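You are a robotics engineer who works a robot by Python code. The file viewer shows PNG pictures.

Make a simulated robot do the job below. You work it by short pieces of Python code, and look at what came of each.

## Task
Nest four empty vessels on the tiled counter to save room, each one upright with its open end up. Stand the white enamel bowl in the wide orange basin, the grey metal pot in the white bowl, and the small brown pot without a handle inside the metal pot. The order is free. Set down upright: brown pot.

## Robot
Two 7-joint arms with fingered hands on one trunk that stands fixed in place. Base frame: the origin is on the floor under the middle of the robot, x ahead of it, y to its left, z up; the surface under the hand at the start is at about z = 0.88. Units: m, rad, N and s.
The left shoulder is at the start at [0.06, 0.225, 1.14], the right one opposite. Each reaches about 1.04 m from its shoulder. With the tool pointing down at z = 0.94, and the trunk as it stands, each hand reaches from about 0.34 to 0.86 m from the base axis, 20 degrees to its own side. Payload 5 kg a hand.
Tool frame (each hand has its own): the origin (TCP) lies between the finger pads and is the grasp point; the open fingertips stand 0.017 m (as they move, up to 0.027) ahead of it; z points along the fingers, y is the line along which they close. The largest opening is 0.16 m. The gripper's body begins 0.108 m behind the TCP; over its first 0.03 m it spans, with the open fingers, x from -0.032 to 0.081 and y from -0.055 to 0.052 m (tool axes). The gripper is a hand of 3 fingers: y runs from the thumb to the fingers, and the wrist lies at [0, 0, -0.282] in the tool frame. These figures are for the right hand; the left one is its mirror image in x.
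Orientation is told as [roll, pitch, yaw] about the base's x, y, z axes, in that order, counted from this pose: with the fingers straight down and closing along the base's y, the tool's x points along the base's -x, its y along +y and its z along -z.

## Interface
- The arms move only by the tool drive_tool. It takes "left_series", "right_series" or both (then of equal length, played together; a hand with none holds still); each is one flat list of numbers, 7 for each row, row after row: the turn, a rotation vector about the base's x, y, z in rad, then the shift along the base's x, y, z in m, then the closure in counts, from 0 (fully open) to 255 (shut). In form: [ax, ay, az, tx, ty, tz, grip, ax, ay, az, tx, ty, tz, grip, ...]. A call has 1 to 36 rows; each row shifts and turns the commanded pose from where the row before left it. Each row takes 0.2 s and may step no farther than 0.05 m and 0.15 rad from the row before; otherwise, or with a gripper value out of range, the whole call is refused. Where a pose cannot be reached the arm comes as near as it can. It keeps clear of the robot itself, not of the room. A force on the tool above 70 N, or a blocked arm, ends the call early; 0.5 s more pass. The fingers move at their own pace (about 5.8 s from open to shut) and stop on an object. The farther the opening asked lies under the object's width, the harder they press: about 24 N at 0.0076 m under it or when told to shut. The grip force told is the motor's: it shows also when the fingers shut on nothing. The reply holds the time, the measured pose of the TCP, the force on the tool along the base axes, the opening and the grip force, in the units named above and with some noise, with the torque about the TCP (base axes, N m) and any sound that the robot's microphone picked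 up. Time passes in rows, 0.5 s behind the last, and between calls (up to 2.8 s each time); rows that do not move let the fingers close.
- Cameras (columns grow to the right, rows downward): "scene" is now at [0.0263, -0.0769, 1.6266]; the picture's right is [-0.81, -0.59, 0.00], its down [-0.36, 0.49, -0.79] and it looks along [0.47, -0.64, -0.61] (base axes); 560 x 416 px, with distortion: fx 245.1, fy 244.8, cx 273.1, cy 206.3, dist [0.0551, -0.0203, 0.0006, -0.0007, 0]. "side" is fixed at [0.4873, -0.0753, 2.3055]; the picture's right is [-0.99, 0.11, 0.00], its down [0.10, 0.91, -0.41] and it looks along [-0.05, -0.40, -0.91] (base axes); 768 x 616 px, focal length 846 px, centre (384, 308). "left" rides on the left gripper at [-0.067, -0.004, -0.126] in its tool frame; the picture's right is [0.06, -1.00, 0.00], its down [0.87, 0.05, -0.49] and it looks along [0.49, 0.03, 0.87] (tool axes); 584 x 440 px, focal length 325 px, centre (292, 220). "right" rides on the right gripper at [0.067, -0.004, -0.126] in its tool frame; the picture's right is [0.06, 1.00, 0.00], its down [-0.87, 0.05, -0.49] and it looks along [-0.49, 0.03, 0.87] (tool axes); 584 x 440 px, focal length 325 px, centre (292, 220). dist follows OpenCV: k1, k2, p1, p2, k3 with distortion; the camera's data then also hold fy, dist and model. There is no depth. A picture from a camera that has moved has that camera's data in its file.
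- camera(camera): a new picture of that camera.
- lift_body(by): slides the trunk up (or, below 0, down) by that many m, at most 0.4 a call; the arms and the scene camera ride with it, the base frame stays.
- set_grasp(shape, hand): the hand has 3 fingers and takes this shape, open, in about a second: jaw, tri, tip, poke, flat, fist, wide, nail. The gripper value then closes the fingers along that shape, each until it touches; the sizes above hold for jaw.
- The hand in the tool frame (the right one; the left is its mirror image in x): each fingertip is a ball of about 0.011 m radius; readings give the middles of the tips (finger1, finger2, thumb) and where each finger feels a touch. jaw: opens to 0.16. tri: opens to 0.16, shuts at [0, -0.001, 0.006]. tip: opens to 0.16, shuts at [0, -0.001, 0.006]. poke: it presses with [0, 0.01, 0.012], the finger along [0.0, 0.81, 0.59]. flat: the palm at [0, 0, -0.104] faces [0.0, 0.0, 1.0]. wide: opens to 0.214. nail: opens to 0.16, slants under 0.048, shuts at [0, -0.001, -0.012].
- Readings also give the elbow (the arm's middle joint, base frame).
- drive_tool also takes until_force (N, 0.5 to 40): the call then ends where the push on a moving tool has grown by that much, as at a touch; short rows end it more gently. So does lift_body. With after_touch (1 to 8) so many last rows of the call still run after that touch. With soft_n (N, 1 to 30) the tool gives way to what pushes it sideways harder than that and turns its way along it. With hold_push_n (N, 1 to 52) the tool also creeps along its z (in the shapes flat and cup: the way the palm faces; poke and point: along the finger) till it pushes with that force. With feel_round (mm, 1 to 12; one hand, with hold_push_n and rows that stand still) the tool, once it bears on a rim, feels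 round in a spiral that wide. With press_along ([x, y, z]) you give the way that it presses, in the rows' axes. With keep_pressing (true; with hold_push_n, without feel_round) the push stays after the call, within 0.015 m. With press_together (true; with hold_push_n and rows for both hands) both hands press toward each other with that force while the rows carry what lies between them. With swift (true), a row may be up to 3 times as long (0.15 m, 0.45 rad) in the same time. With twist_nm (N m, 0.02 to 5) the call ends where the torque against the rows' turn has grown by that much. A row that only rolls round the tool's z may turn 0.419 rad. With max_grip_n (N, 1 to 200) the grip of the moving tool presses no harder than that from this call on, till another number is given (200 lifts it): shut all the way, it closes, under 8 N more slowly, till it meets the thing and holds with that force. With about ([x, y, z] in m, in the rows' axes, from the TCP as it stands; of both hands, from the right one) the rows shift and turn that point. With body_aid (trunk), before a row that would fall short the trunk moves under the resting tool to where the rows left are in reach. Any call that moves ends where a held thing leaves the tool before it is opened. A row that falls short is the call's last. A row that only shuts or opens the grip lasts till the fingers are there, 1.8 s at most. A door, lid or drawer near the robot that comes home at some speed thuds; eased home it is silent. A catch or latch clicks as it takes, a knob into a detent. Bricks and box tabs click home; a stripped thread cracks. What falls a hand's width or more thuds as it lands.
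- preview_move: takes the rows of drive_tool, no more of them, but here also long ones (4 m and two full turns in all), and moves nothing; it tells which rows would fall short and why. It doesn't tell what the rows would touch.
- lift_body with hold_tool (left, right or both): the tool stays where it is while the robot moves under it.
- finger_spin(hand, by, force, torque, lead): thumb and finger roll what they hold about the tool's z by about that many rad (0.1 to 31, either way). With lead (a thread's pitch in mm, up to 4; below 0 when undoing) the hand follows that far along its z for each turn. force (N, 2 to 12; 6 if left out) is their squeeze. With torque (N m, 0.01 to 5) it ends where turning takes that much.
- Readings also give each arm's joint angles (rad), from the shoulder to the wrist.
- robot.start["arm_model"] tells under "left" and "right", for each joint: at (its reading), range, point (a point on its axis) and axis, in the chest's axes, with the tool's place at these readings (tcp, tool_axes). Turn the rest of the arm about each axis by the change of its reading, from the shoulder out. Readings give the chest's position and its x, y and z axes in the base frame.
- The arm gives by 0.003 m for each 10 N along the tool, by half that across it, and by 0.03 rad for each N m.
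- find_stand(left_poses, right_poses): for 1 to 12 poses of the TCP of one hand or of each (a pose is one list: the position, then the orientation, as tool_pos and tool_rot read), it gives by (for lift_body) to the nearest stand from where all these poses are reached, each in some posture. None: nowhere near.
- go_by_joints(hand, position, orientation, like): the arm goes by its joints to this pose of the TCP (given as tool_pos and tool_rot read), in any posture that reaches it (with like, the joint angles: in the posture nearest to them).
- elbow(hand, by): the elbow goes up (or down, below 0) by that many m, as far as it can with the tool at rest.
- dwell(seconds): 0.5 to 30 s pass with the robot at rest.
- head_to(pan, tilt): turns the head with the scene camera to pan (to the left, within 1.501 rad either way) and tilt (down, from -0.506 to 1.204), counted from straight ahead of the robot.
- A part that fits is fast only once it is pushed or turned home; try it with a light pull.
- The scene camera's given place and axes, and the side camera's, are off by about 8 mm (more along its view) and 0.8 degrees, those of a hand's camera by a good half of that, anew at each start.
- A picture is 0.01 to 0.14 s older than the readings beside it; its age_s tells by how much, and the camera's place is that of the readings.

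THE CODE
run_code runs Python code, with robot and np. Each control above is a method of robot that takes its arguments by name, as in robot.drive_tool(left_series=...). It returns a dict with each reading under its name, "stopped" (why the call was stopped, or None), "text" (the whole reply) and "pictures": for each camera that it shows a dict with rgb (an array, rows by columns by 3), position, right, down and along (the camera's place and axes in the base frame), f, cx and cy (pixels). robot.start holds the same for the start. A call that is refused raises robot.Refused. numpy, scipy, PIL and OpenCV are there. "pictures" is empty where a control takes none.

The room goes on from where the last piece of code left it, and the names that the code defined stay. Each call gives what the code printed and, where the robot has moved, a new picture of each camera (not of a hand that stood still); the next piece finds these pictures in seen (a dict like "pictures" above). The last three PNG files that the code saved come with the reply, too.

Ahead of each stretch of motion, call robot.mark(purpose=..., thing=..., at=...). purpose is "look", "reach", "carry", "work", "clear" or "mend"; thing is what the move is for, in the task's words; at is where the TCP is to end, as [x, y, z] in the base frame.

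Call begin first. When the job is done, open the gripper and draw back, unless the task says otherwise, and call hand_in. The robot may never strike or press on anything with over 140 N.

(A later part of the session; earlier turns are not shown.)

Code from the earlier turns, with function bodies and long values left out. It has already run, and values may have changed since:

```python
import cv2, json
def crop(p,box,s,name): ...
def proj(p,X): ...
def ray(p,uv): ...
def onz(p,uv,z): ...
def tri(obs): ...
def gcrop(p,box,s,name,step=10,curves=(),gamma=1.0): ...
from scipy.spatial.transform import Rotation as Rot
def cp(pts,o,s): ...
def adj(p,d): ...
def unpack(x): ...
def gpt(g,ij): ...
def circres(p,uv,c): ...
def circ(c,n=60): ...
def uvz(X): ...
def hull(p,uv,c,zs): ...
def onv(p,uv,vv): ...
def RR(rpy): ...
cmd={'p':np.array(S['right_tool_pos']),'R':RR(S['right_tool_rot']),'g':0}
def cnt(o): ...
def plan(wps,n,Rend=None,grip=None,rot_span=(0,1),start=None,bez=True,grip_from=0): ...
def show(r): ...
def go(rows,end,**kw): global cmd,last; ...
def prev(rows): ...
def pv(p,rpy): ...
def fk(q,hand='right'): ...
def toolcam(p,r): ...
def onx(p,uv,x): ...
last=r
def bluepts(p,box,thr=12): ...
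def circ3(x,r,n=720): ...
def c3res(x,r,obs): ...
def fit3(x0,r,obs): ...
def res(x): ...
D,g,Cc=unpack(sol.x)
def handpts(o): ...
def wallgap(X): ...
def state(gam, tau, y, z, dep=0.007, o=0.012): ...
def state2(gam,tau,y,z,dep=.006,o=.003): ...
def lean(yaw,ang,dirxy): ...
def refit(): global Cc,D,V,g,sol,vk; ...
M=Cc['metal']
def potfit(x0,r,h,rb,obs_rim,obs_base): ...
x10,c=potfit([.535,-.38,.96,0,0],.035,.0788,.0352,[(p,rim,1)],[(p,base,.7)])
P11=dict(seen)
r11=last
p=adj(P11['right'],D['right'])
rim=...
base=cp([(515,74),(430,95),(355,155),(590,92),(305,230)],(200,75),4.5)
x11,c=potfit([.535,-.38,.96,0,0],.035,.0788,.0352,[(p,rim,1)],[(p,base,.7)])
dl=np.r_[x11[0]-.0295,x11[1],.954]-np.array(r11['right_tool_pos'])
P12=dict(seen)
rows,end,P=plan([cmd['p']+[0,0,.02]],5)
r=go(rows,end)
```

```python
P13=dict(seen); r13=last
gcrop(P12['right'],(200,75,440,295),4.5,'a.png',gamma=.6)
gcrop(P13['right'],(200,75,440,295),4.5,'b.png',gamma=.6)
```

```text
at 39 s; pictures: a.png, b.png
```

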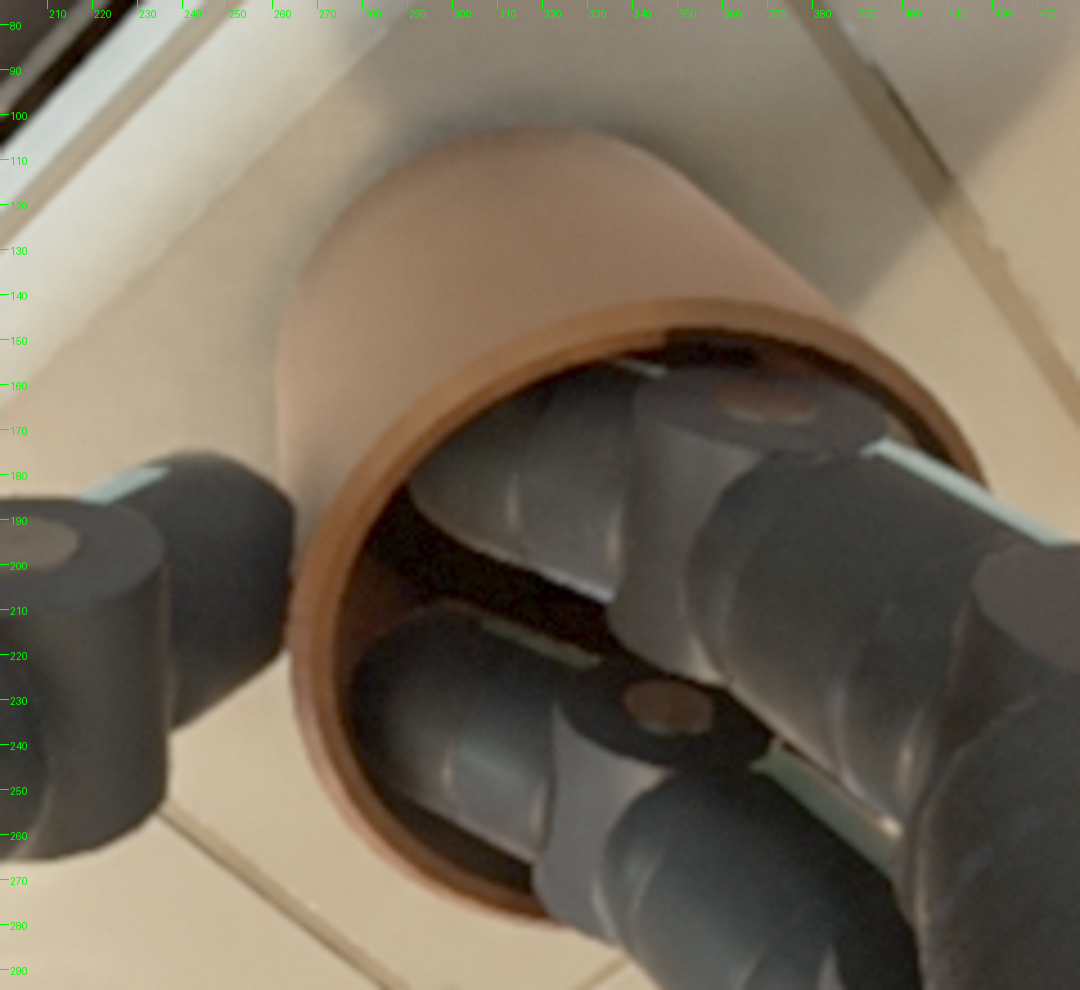

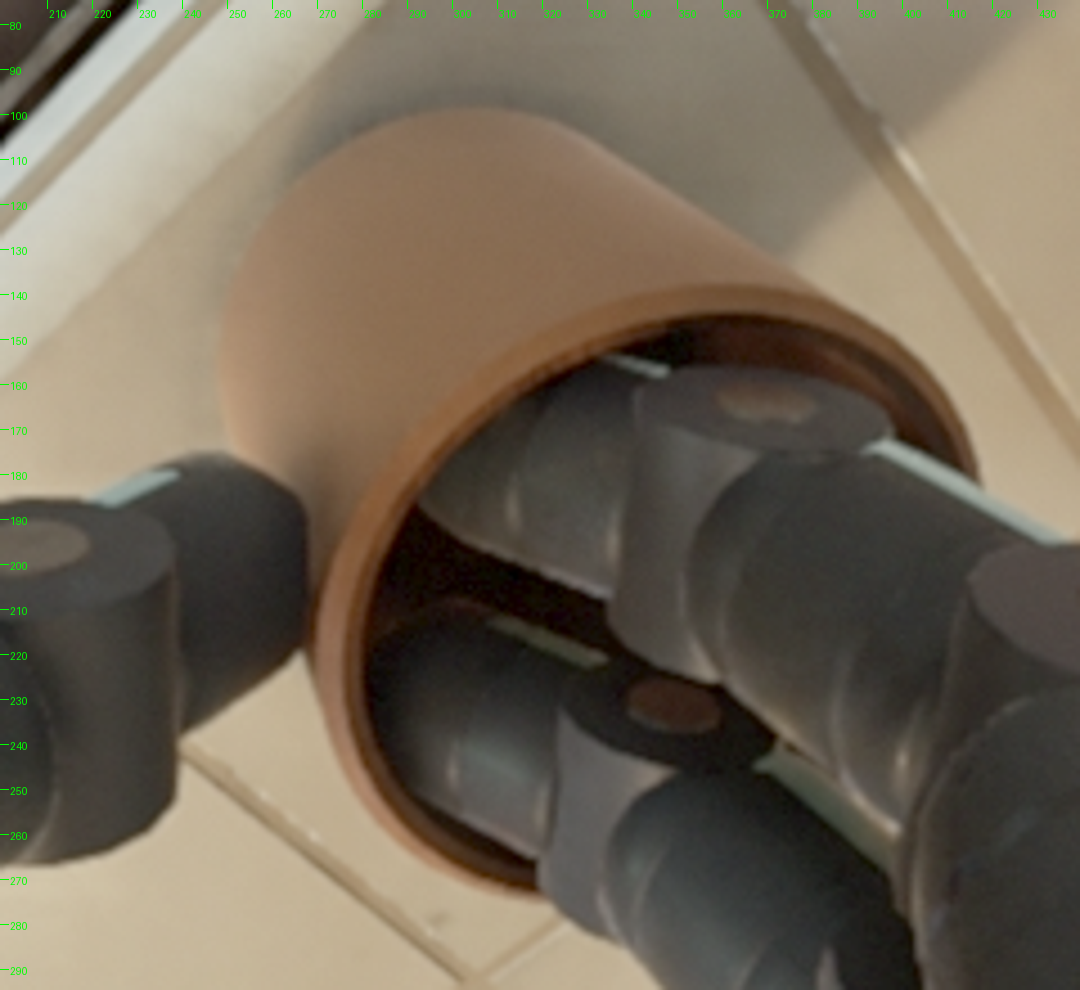

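```python
p=adj(P13['right'],D['right'])
rim=cp([(740,283),(850,312),(930,378),(977,470),(600,305),(480,370),(380,470),(325,570),(308,650),(335,760),(410,850),(520,897)],(200,75),4.5)
base=cp([(470,106),(380,128),(295,185),(240,265),(217,360),(550,122)],(200,75),4.5)
x13,c=potfit([.535,-.38,.98,0,0.1],.035,.0788,.0352,[(p,rim,1)],[(p,base,.7)]); print(x13,np.degrees(x13[3:]),c)
n=Rot.from_rotvec([x13[3],x13[4],0]).apply([0,0,1]); cb=circ3(np.r_[x13[:3]-n*.0808,x13[3:]],.035); print('low',cb[cb[:,2].argmin()],g[2])
cr=circ3(x13,.033); print('top',cr[cr[:,2].argmax()])
r=robot.dwell(seconds=1); show(r)
q=robot.camera(camera='right'); q=q['pictures']['right']
def flow(a,b,box):
    A=cv2.cvtColor(a['rgb'],cv2.COLOR_RGB2GRAY)[box[1]:box[3],box[0]:box[2]].astype(np.float32);B=cv2.cvtColor(b['rgb'],cv2.COLOR_RGB2GRAY)[box[1]:box[3],box[0]:box[2]].astype(np.float32)
    return cv2.findTransformECC(A,B,np.eye(2,3,dtype=np.float32),cv2.MOTION_TRANSLATION)[1][:,2]
print(flow(P13['right'],q,(245,95,330,150)),flow(P13['right'],q,(270,240,315,280)),flow(P13['right'],q,(350,130,420,158)))
gcrop(q,(200,75,440,295),4.5,'b.png',gamma=.6)
```

```text
[ 0.5367 -0.3801  0.9763  0.0156  0.1396] [0.8958 7.9995] 3.523177088827722
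low [ 0.5599 -0.3827  0.8914] 0.8798466575492254
top [ 0.5043 -0.3764  0.9809]
stopped None
t 40.1
right_tool_pos [0.5064, -0.3786, 0.9743]
right_tool_rot [0.085, -0.002, -1.568]
right_ft_force [-0.2, 0.4, -3.8]
right_mean force [0.1, -0.12, -4.15]
right_wrist_torque [-0.01, 0.12, -0.02]
right_opening 0.0072
right_grasp_force 24.0
right_shape jaw
right_fingertips [[0.0145, 0.0137, 0.0063], [-0.014, 0.0108, 0.0059], [0.0003, -0.0144, 0.004]]
right_touch [[0.0206, 0.0093, 0.0053], [-0.0198, 0.0045, 0.0048], [0.0008, -0.0056, 0.0065]]
right_joint angles [0.188, 0.387, -0.117, 2.07, -0.682, 0.644, -0.051]
right_elbow [0.2411, -0.3857, 1.5159]
chest position [0.0005, -0.0007, 1.1942]
[]
[ 0.0813 -0.0642] [ 0.0016 -0.0544] [ 0.0138 -0.002 ]
at 40 s; pictures: scene, side, b.png
```

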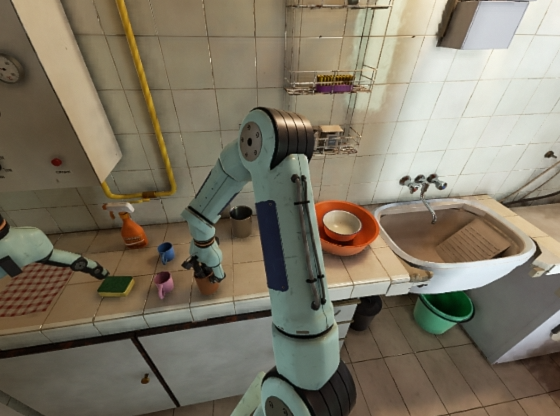

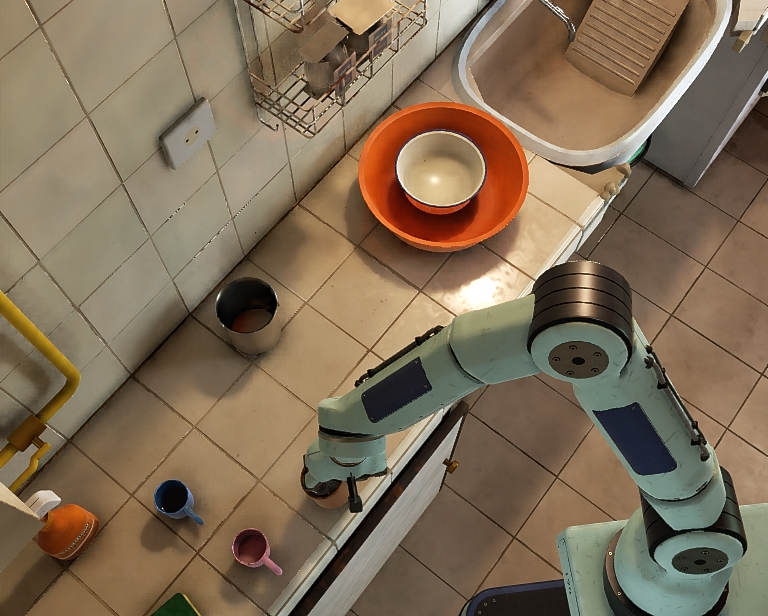

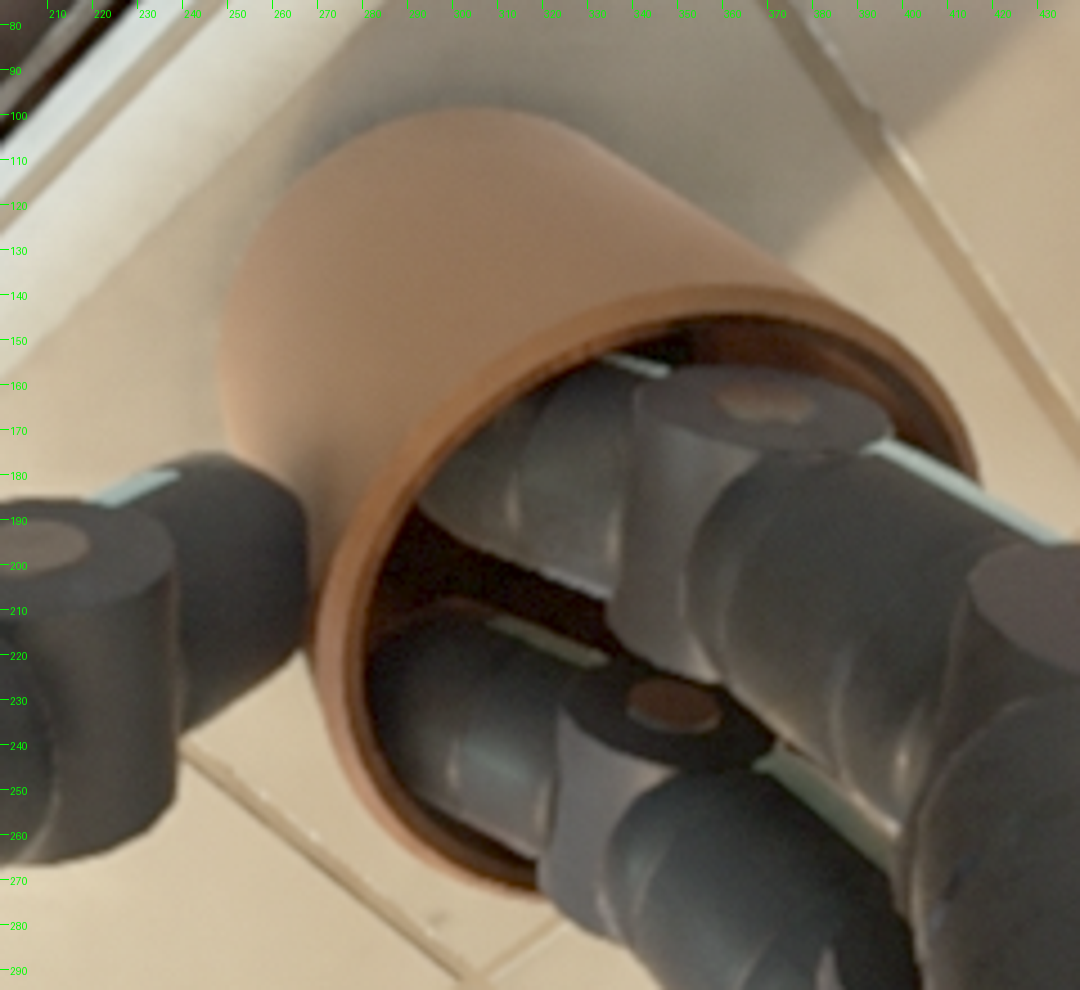

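```python
p0=cmd['p']; pe=np.r_[M[0]-.020,M[1]+.001,1.097]
rows,end,P=plan([p0+[.005,-.015,.1],[.58,-.58,1.13],pe+[0,0,.025],pe],20)
d=np.linalg.norm(P[:,:2]+[.02,0]-M[:2],axis=1); print(np.c_[d,P[:,2]-.083-M[2]].T)
t=robot.preview_move(right_series=[float(x) for x in rows.ravel()])['text'];print(t)
assert t.startswith('every') and (P[d<.11,2]-.083-M[2]).min()>.012
r=go(rows,end)
```

```text
[[ 0.3223  0.3209  0.3176  0.3113  0.3015  0.2879  0.2711  0.2515  0.2297  0.2064  0.182   0.1571  0.1323  0.108   0.0848  0.0631  0.0435  0.0265
   0.0128  0.0037  0.001 ]
 [-0.1061 -0.0995 -0.0893 -0.0767 -0.0628 -0.0486 -0.0349 -0.022  -0.0102  0.0003  0.0094  0.0171  0.0233  0.0281  0.0313  0.0329  0.033   0.0315
   0.0282  0.0229  0.0169]]
every row is in reach
right fingertips at the last pose, as now bent (base frame): [[0.633, -0.666, 1.091], [0.63, -0.696, 1.091], [0.605, -0.681, 1.091]]
stopped None
t 45.3
right_tool_pos [0.6168, -0.6804, 1.0961]
right_tool_rot [0.085, -0.002, -1.568]
right_ft_force [1.0, 0.5, -4.1]
right_wrist_torque [0.02, 0.11, 0.01]
right_opening 0.007
right_grasp_force 24.6
right_shape jaw
right_fingertips [[0.0145, 0.0137, 0.0063], [-0.014, 0.0108, 0.0059], [0.0003, -0.0144, 0.004]]
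right_touch [[0.0214, 0.0086, 0.0055], [-0.019, 0.004, 0.0048], [0.0017, -0.0065, 0.0063]]
right_joint angles [0.562, 0.723, -0.091, 0.813, -0.648, 1.592, -1.093]
right_elbow [0.309, -0.4694, 1.3987]
right joints allow a turn about the tool's z of [5.236, -1.92]
chest position [0.0005, -0.0008, 1.1938]
[]
cmd [ 0.6185 -0.6806  1.097 ] [ 0.0873  0.     -1.5708]
at 45 s; pictures: scene, right, side
```

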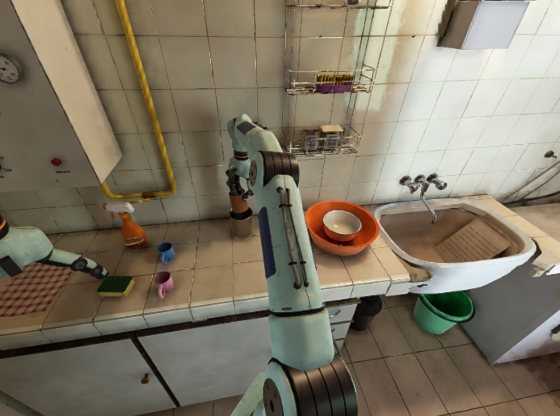

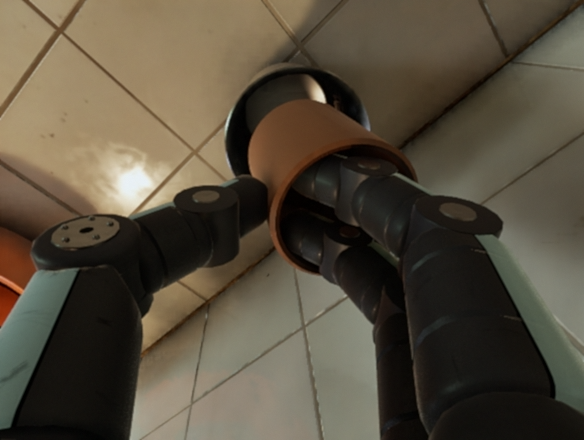

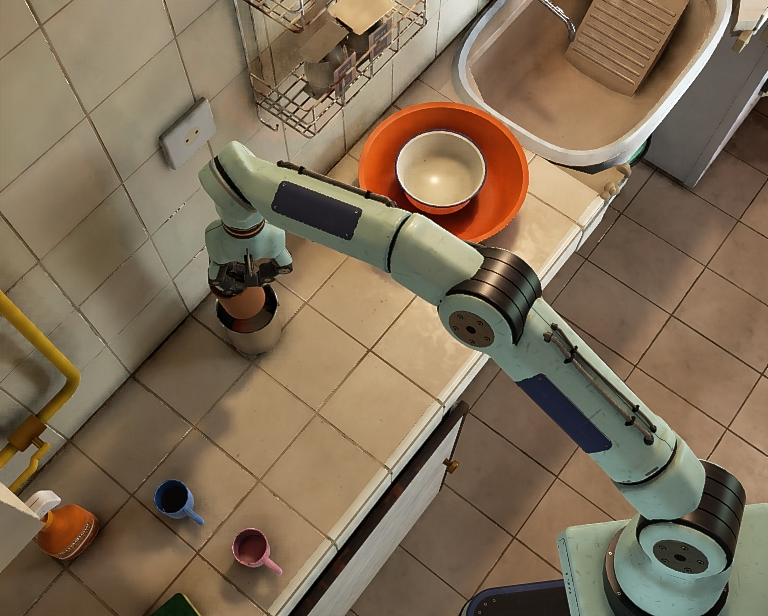

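```python
P14=dict(seen); r14=last
gcrop(adj(P14['right'],D['right']),(205,45,425,205),5.5,'a.png',gamma=.55,curves=[circ(M,24),circ(np.r_[M[:2],g[2]+.003,.045],24)])
gcrop(P14['right'],(200,75,440,295),4.5,'b.png',gamma=.6)
gcrop(P14['side'],(190,220,310,365),7,'c.png',gamma=.7)
```

```text
at 45 s; pictures: a.png, b.png, c.png
```

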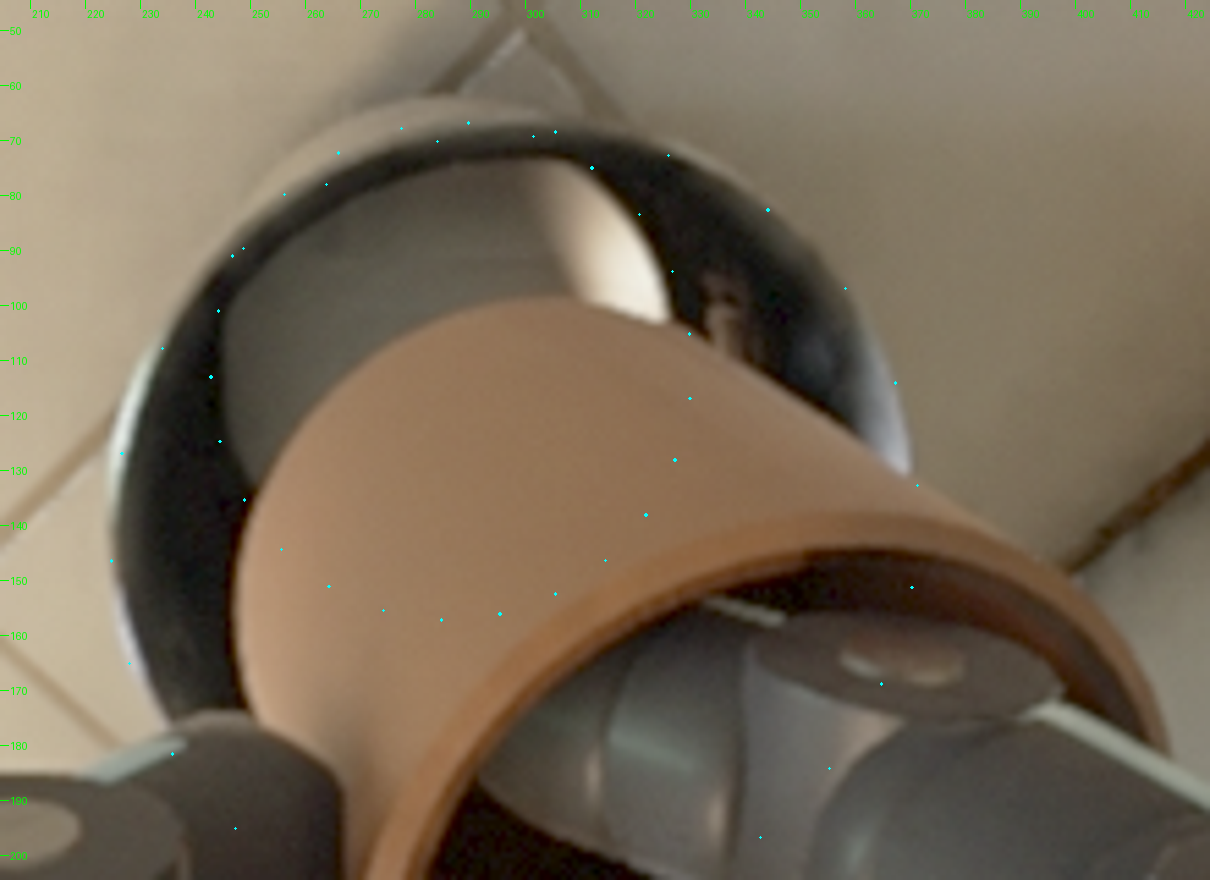

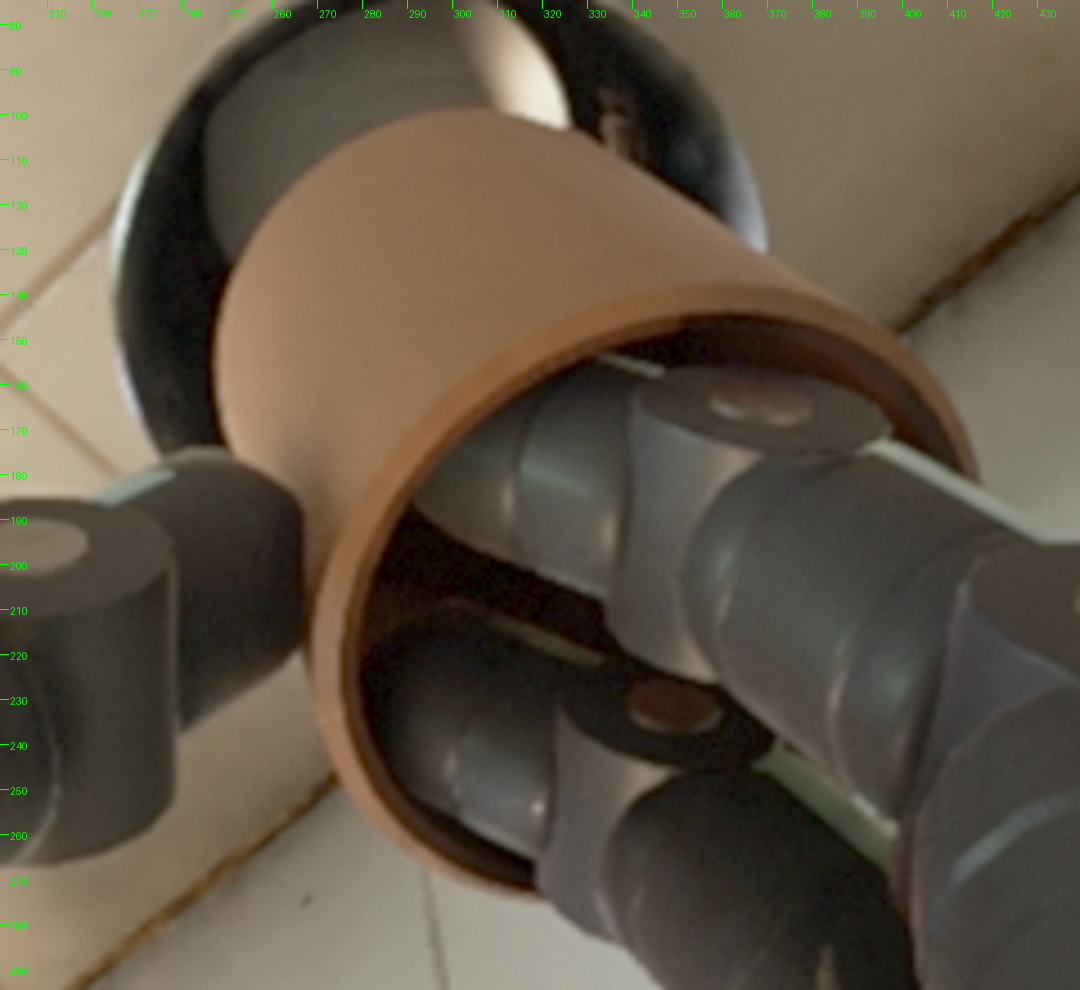

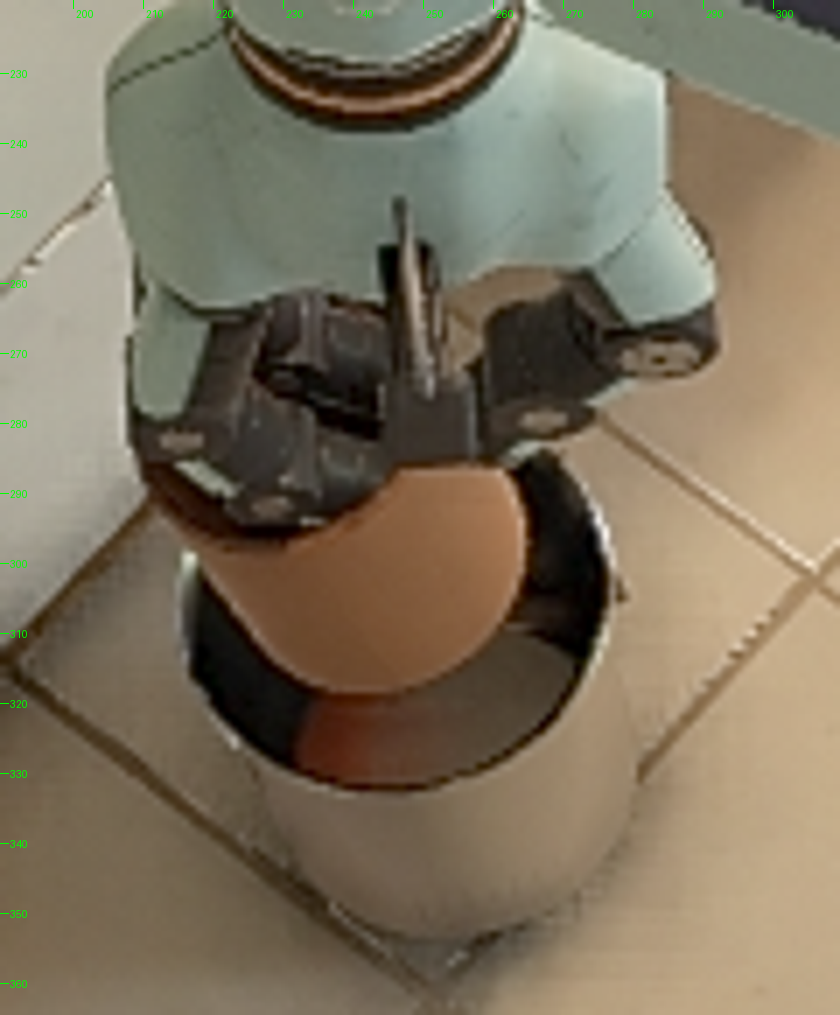

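```python
p=adj(P14['right'],D['right'])
hull(p,cp([(500,157),(400,173),(300,225)],(205,45),5.5),M+[0,.001,0,0],g[2]+np.array([.1]))
pe=cmd['p']+[.0015,.0007,-.08]
robot.mark(purpose='carry',thing='small brown pot',at=[float(pe[0]),float(pe[1]),.986])
rows,end,P=plan([pe],9,lean(-90,2,[-1,0]))
r=go(rows,end)
if not r['stopped'] and r['right_ft_force'][2]<-2:
    rows=np.array([np.r_[0,0,0,0,0,-dz,255] for dz in [.005,.005,.004,.004,.003,.003]+[.002]*12])
    end=dict(cmd); end['p']=cmd['p']+rows[:,3:6].sum(0)
    r=go(rows,end,until_force=3)
```

```text
0.1 [0.0478 0.0481 0.0483]
stopped None
t 47.5
right_tool_pos [0.6209, -0.6798, 1.0181]
right_tool_rot [0.036, -0.005, -1.567]
right_ft_force [0.5, 0.7, -4.4]
right_wrist_torque [0.02, 0.12, -0.01]
right_opening 0.007
right_grasp_force 24.3
right_shape jaw
right_fingertips [[0.0145, 0.0137, 0.0063], [-0.014, 0.0108, 0.0059], [0.0003, -0.0144, 0.004]]
right_touch [[0.0203, 0.0089, 0.0051], [-0.0197, 0.0031, 0.005], [0.0004, -0.006, 0.0063]]
right_joint angles [0.578, 0.812, -0.098, 0.857, -0.625, 1.466, -1.026]
right_elbow [0.3226, -0.4755, 1.3685]
right joints allow a turn about the tool's z of [4.887, -2.094]
chest position [0.0006, -0.0009, 1.1938]
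[]
cmd [ 0.62   -0.6799  1.017 ] [ 0.0349  0.     -1.5708]
stopped stopped in row 7 (right hand): the force on the tool changed by as much as was asked; the commanded pose now lies on the row's line, as far along as the tool got
t 49.3
right_tool_pos [0.6203, -0.6806, 0.9963]
right_tool_rot [0.036, -0.005, -1.567]
right_ft_force [-0.7, -0.7, -2.7]
right_wrist_torque [-0.01, 0.14, 0.0]
right_opening 0.007
right_grasp_force 23.9
right_shape jaw
right_fingertips [[0.0145, 0.0137, 0.0063], [-0.014, 0.0108, 0.0059], [0.0003, -0.0144, 0.004]]
right_touch [[0.0213, 0.0084, 0.0049], [-0.0192, 0.0041, 0.0053], [0.0001, -0.008, 0.005]]
right_joint angles [0.586, 0.831, -0.094, 0.873, -0.611, 1.424, -1.007]
right_elbow [0.3262, -0.4776, 1.3611]
right joints allow a turn about the tool's z of [4.887, -2.094]
chest position [0.0005, -0.0008, 1.1938]
["stopped in row 7 (right hand): the force on the tool changed by as much as was asked; the commanded pose now lies on the row's line, as far along as the tool got"]
cmd [ 0.6203 -0.6806  0.9963] [ 0.036 -0.005 -1.567]
at 49 s; pictures: scene, right, side
```

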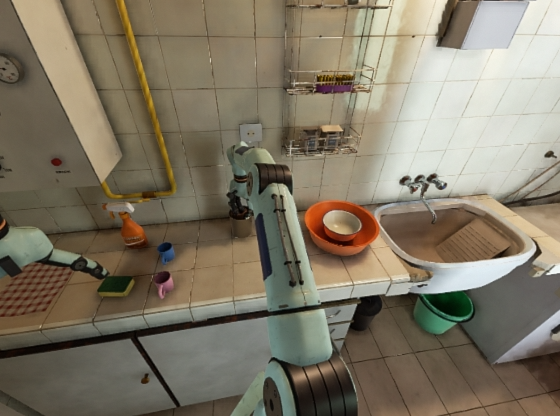

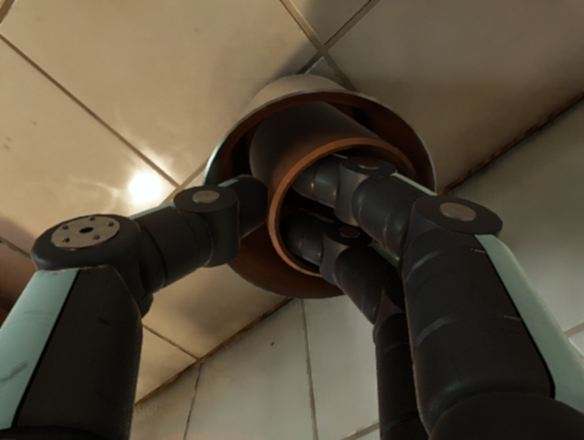

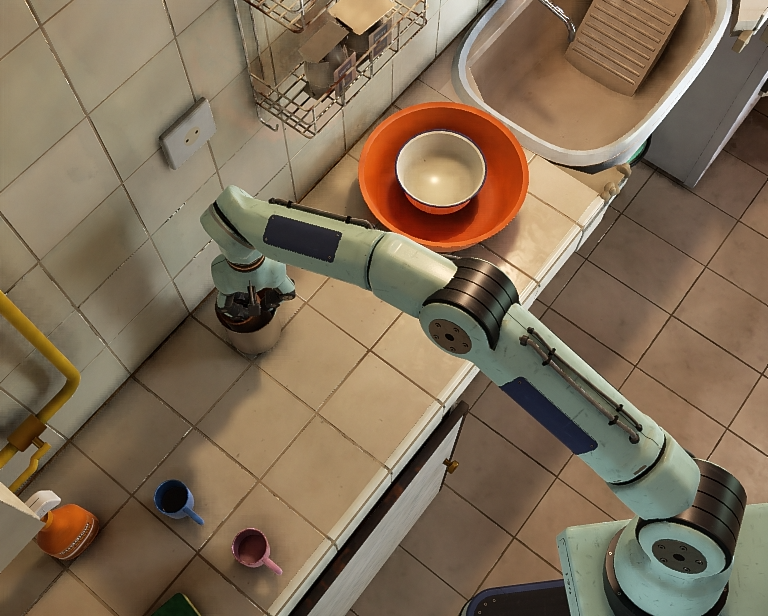

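```python
P15=dict(seen); r15=last
gcrop(adj(P15['right'],D['right']),(170,60,490,340),3.6,'a.png',gamma=.55,curves=[circ(M,24)])
gcrop(adj(P15['side'],D['side']),(190,240,310,365),8,'c.png',gamma=.7,curves=[circ(M,24),circ(Cc['metalbase'],24)])
```

```text
at 49 s; pictures: a.png, c.png
```

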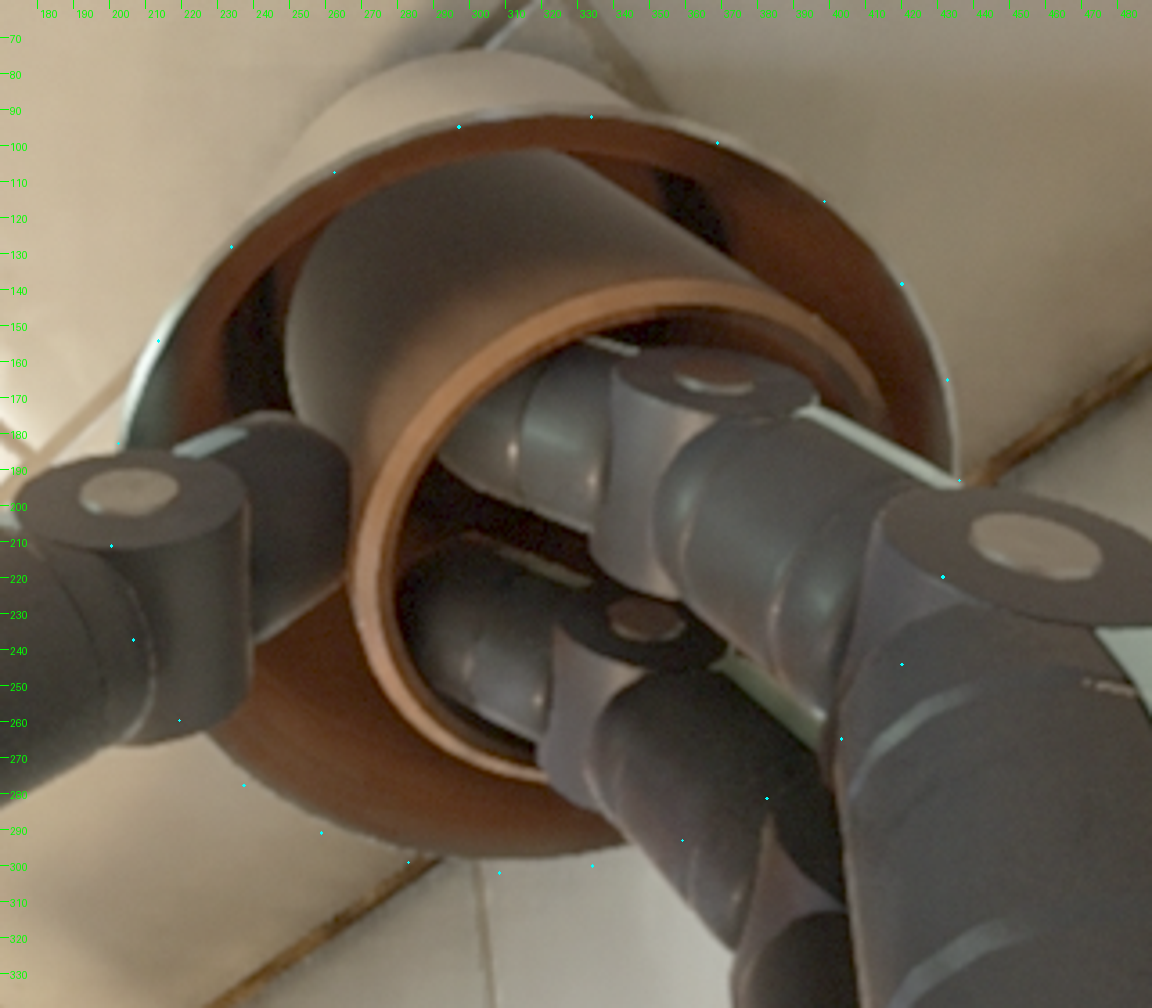

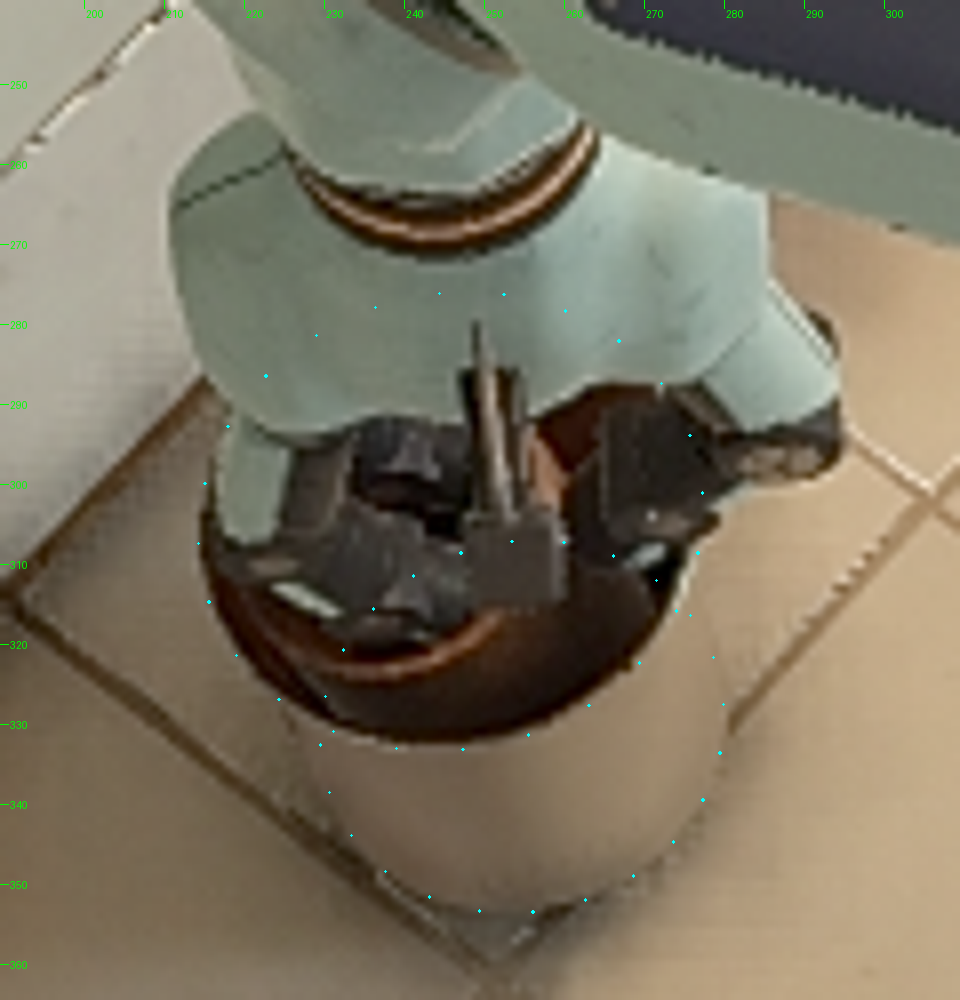

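```python
rows=np.array([np.r_[0,.005,0,.00055,.00015,-.002,255]]*7)
end=dict(cmd); end['p']=cmd['p']+rows[:,3:6].sum(0); end['R']=Rot.from_rotvec(rows[:,:3].sum(0))*cmd['R']
r=go(rows,end,until_force=4)
```

```text
stopped stopped in row 3 (right hand): the force on the tool changed by as much as was asked; the commanded pose now lies on the row's line, as far along as the tool got
t 50.4
right_tool_pos [0.6208, -0.681, 0.9959]
right_tool_rot [0.026, -0.006, -1.567]
right_ft_force [-0.1, 0.6, -3.3]
right_wrist_torque [-0.02, 0.14, 0.01]
right_opening 0.0069
right_grasp_force 24.1
right_shape jaw
right_fingertips [[0.0145, 0.0137, 0.0063], [-0.0149, 0.0104, 0.0061], [0.0003, -0.0144, 0.004]]
right_touch [[0.021, 0.0082, 0.0054], [-0.0188, 0.0035, 0.0049], [0.0011, -0.0088, 0.0052]]
right_joint angles [0.583, 0.84, -0.099, 0.853, -0.618, 1.442, -1.014]
right_elbow [0.3288, -0.4753, 1.3578]
right joints allow a turn about the tool's z of [4.712, -2.094]
chest position [0.0005, -0.0009, 1.1938]
["stopped in row 3 (right hand): the force on the tool changed by as much as was asked; the commanded pose now lies on the row's line, as far along as the tool got"]
cmd [ 0.6208 -0.681   0.9959] [ 0.026 -0.006 -1.567]
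at 50 s; pictures: scene, side
```

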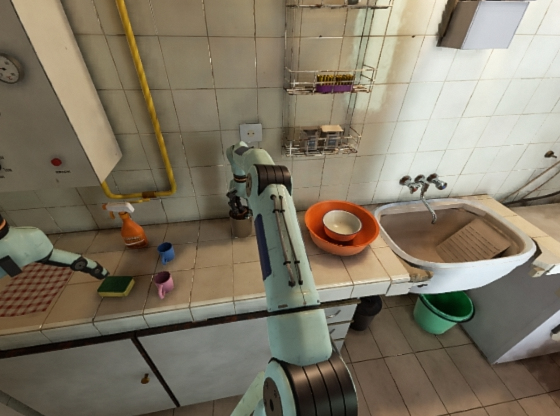

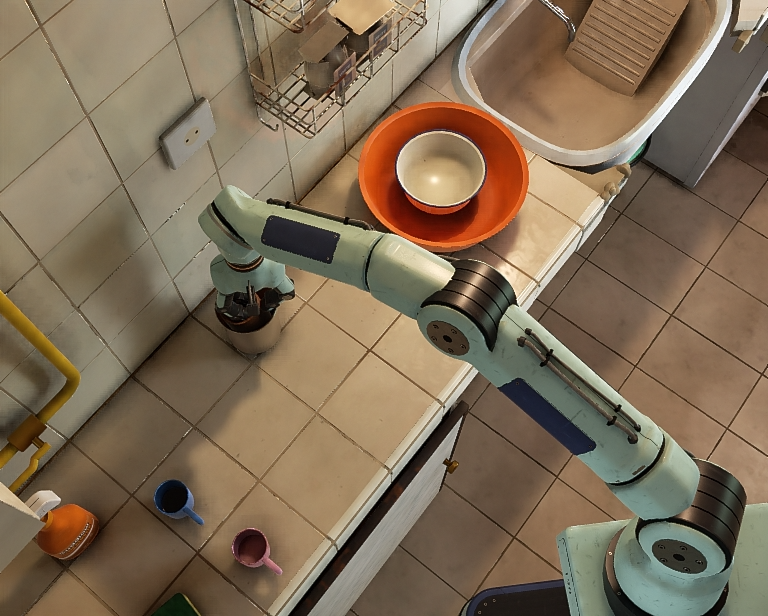

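```python
P16=dict(seen); r16=last
gcrop(adj(P16['right'],D['right']),(170,60,490,340),3.6,'a.png',gamma=.55,curves=[circ(M,24)])
gcrop(adj(P16['side'],D['side']),(190,240,310,365),8,'c.png',gamma=.7,curves=[circ(M,24),circ(Cc['metalbase'],24)])
```

```text
at 50 s; pictures: a.png, c.png
```

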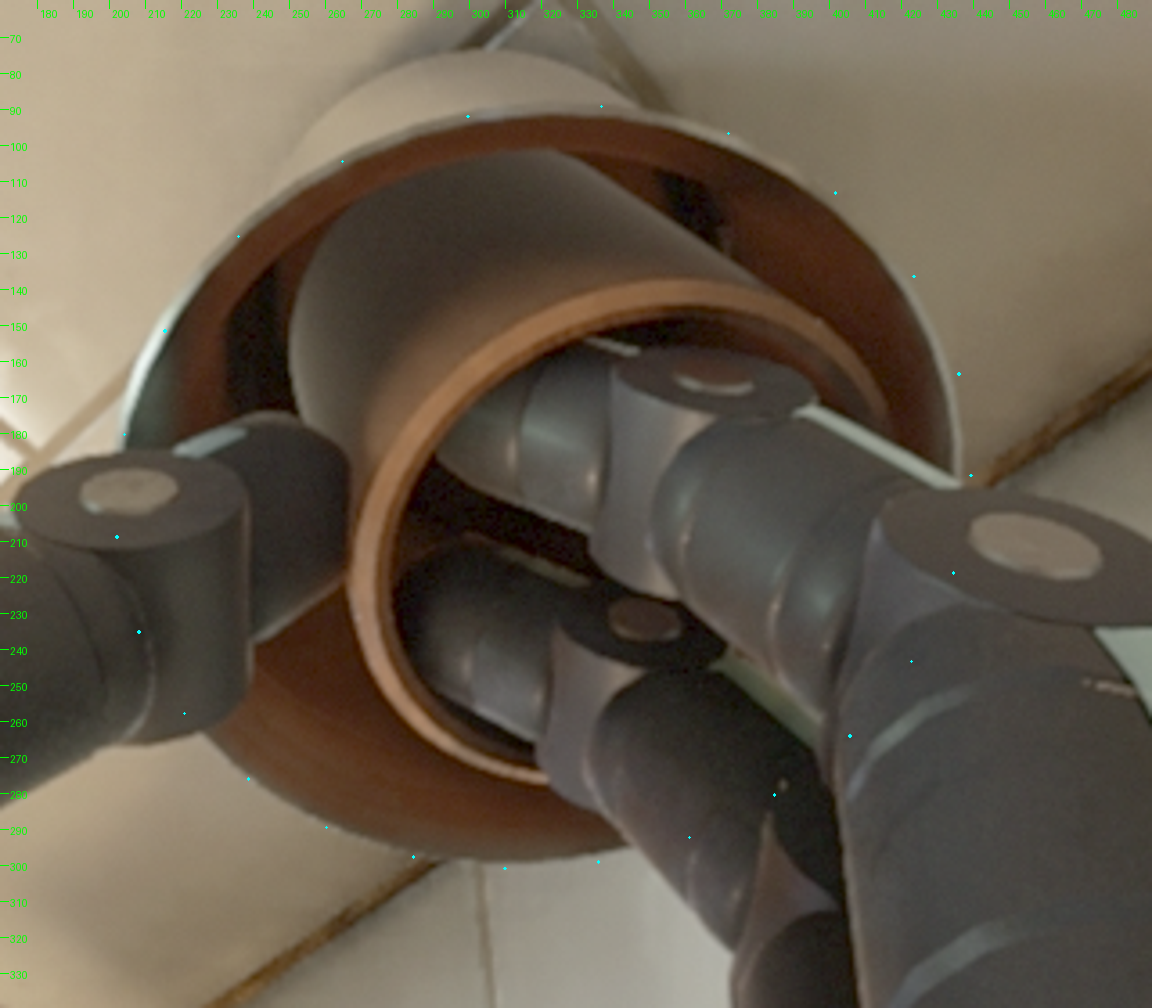

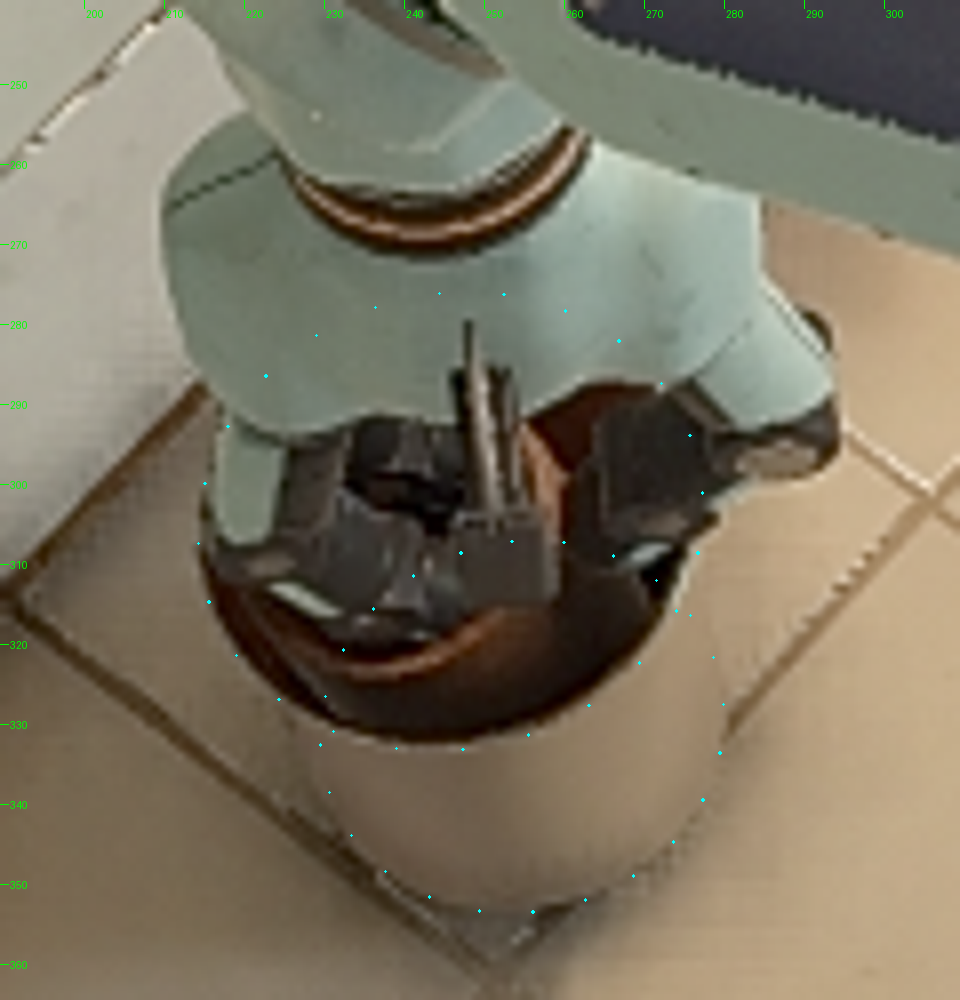

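```python
robot.mark(purpose='clear',thing='small brown pot',at=[float(cmd['p'][0]),float(cmd['p'][1]),1.04])
end=dict(cmd); end['g']=cnt(.0115)
r=go(np.array([np.r_[np.zeros(6),end['g']]]*2),end)
```

```text
stopped None
t 51.3
right_tool_pos [0.6202, -0.6793, 0.9969]
right_tool_rot [0.025, -0.005, -1.568]
right_ft_force [0.7, -0.1, 0.0]
right_mean force [0.31, -0.28, 0.03]
right_wrist_torque [0.0, 0.15, -0.04]
right_opening 0.0108
right_grasp_force 0.1
right_shape jaw
right_fingertips [[0.0154, 0.015, 0.0062], [-0.0149, 0.0124, 0.0063], [0.0001, -0.0169, 0.0043]]
right_touch [None, None, [-0.0002, -0.0217, 0.0018]]
right_joint angles [0.581, 0.843, -0.101, 0.852, -0.621, 1.449, -1.016]
right_elbow [0.3307, -0.4774, 1.3579]
right joints allow a turn about the tool's z of [4.712, -2.094]
chest position [0.0003, -0.0005, 1.1939]
[]
cmd [ 0.6208 -0.681   0.9959] [ 0.026 -0.006 -1.567]
at 51 s; pictures: scene, right, side
```

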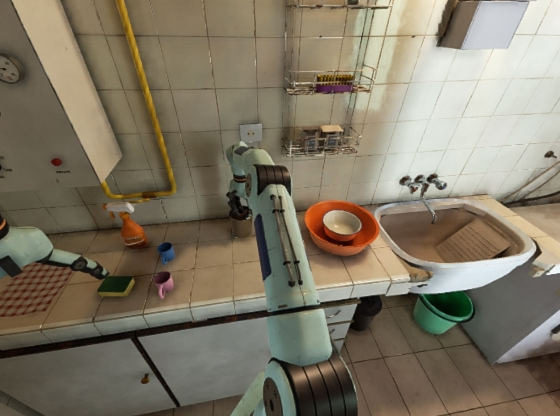

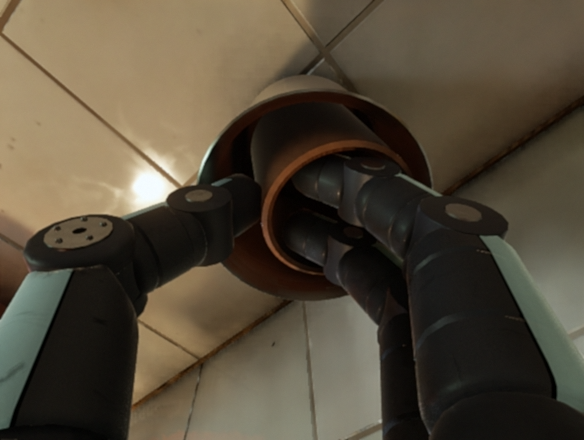

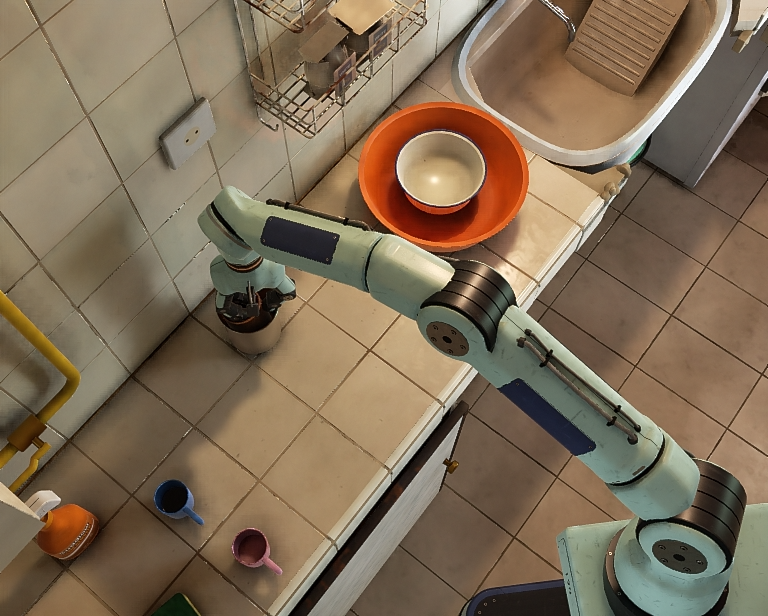

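```python
P17=dict(seen); r17=last
gcrop(adj(P17['right'],D['right']),(170,60,490,340),3.6,'a.png',gamma=.55,curves=[circ(M,24)])
```

```text
at 51 s; pictures: a.png
```

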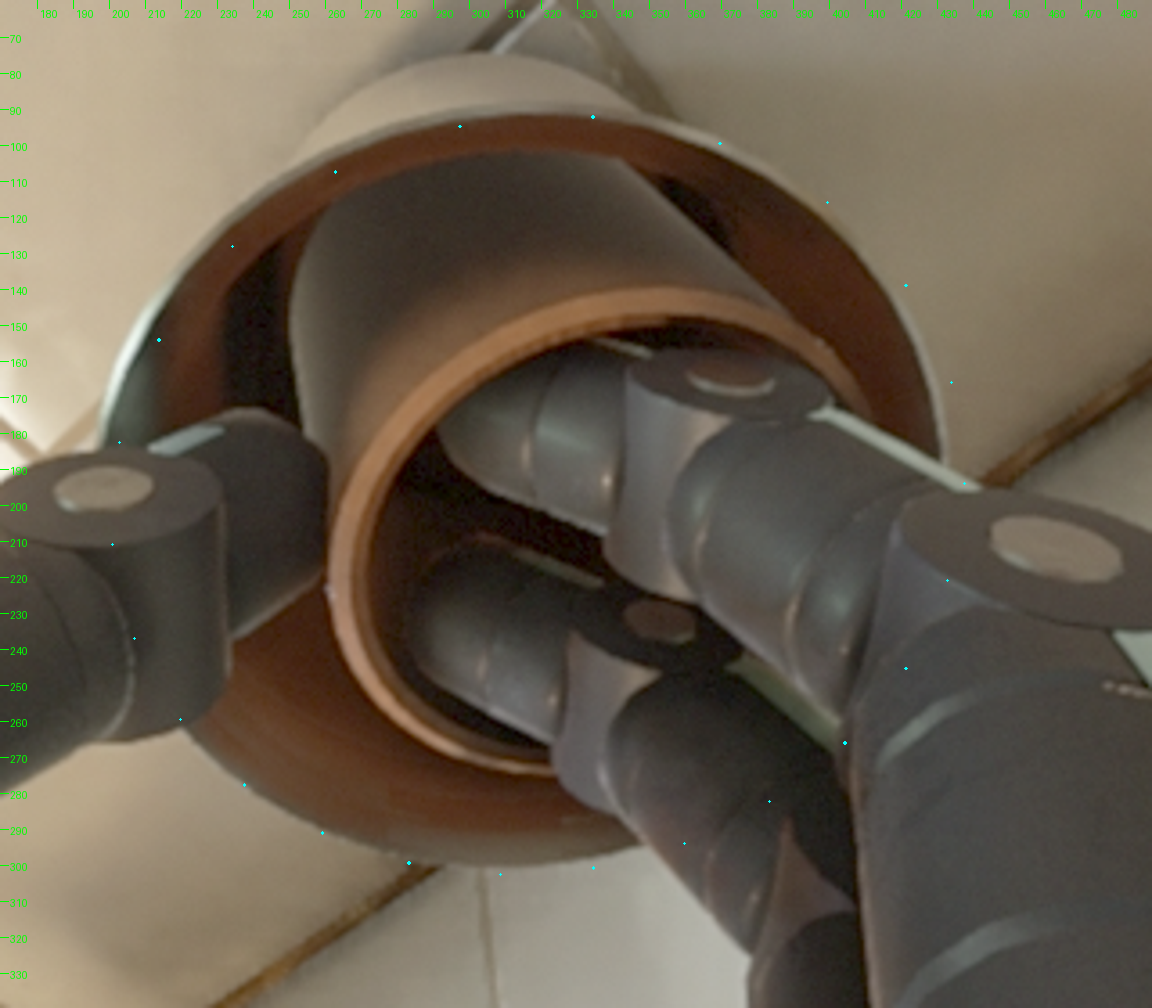

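```python
gq=cmd['g']
rows=np.array([np.r_[0,0,0,.00008,0,dz,gq] for dz in [.001]*6+[.0015,.0015,.002,.002]])
end=dict(cmd); end['p']=cmd['p']+rows[:,3:6].sum(0)
r=go(rows,end)
```

```text
stopped None
t 53.9
right_tool_pos [0.6219, -0.6795, 1.0105]
right_tool_rot [0.029, -0.004, -1.568]
right_ft_force [0.4, -0.1, -0.1]
right_wrist_torque [0.0, -0.02, -0.03]
right_opening 0.0121
right_grasp_force 0.0
right_shape jaw
right_fingertips [[0.0145, 0.0163, 0.0062], [-0.0156, 0.0159, 0.0064], [0.0002, -0.0168, 0.0055]]
right_joint angles [0.576, 0.829, -0.103, 0.841, -0.627, 1.475, -1.028]
right_elbow [0.3279, -0.4781, 1.3614]
right joints allow a turn about the tool's z of [4.887, -2.094]
chest position [0.0003, -0.0006, 1.1938]
[]
cmd [ 0.6216 -0.681   1.0089] [ 0.026 -0.006 -1.567]
at 54 s; pictures: scene, right, side
```

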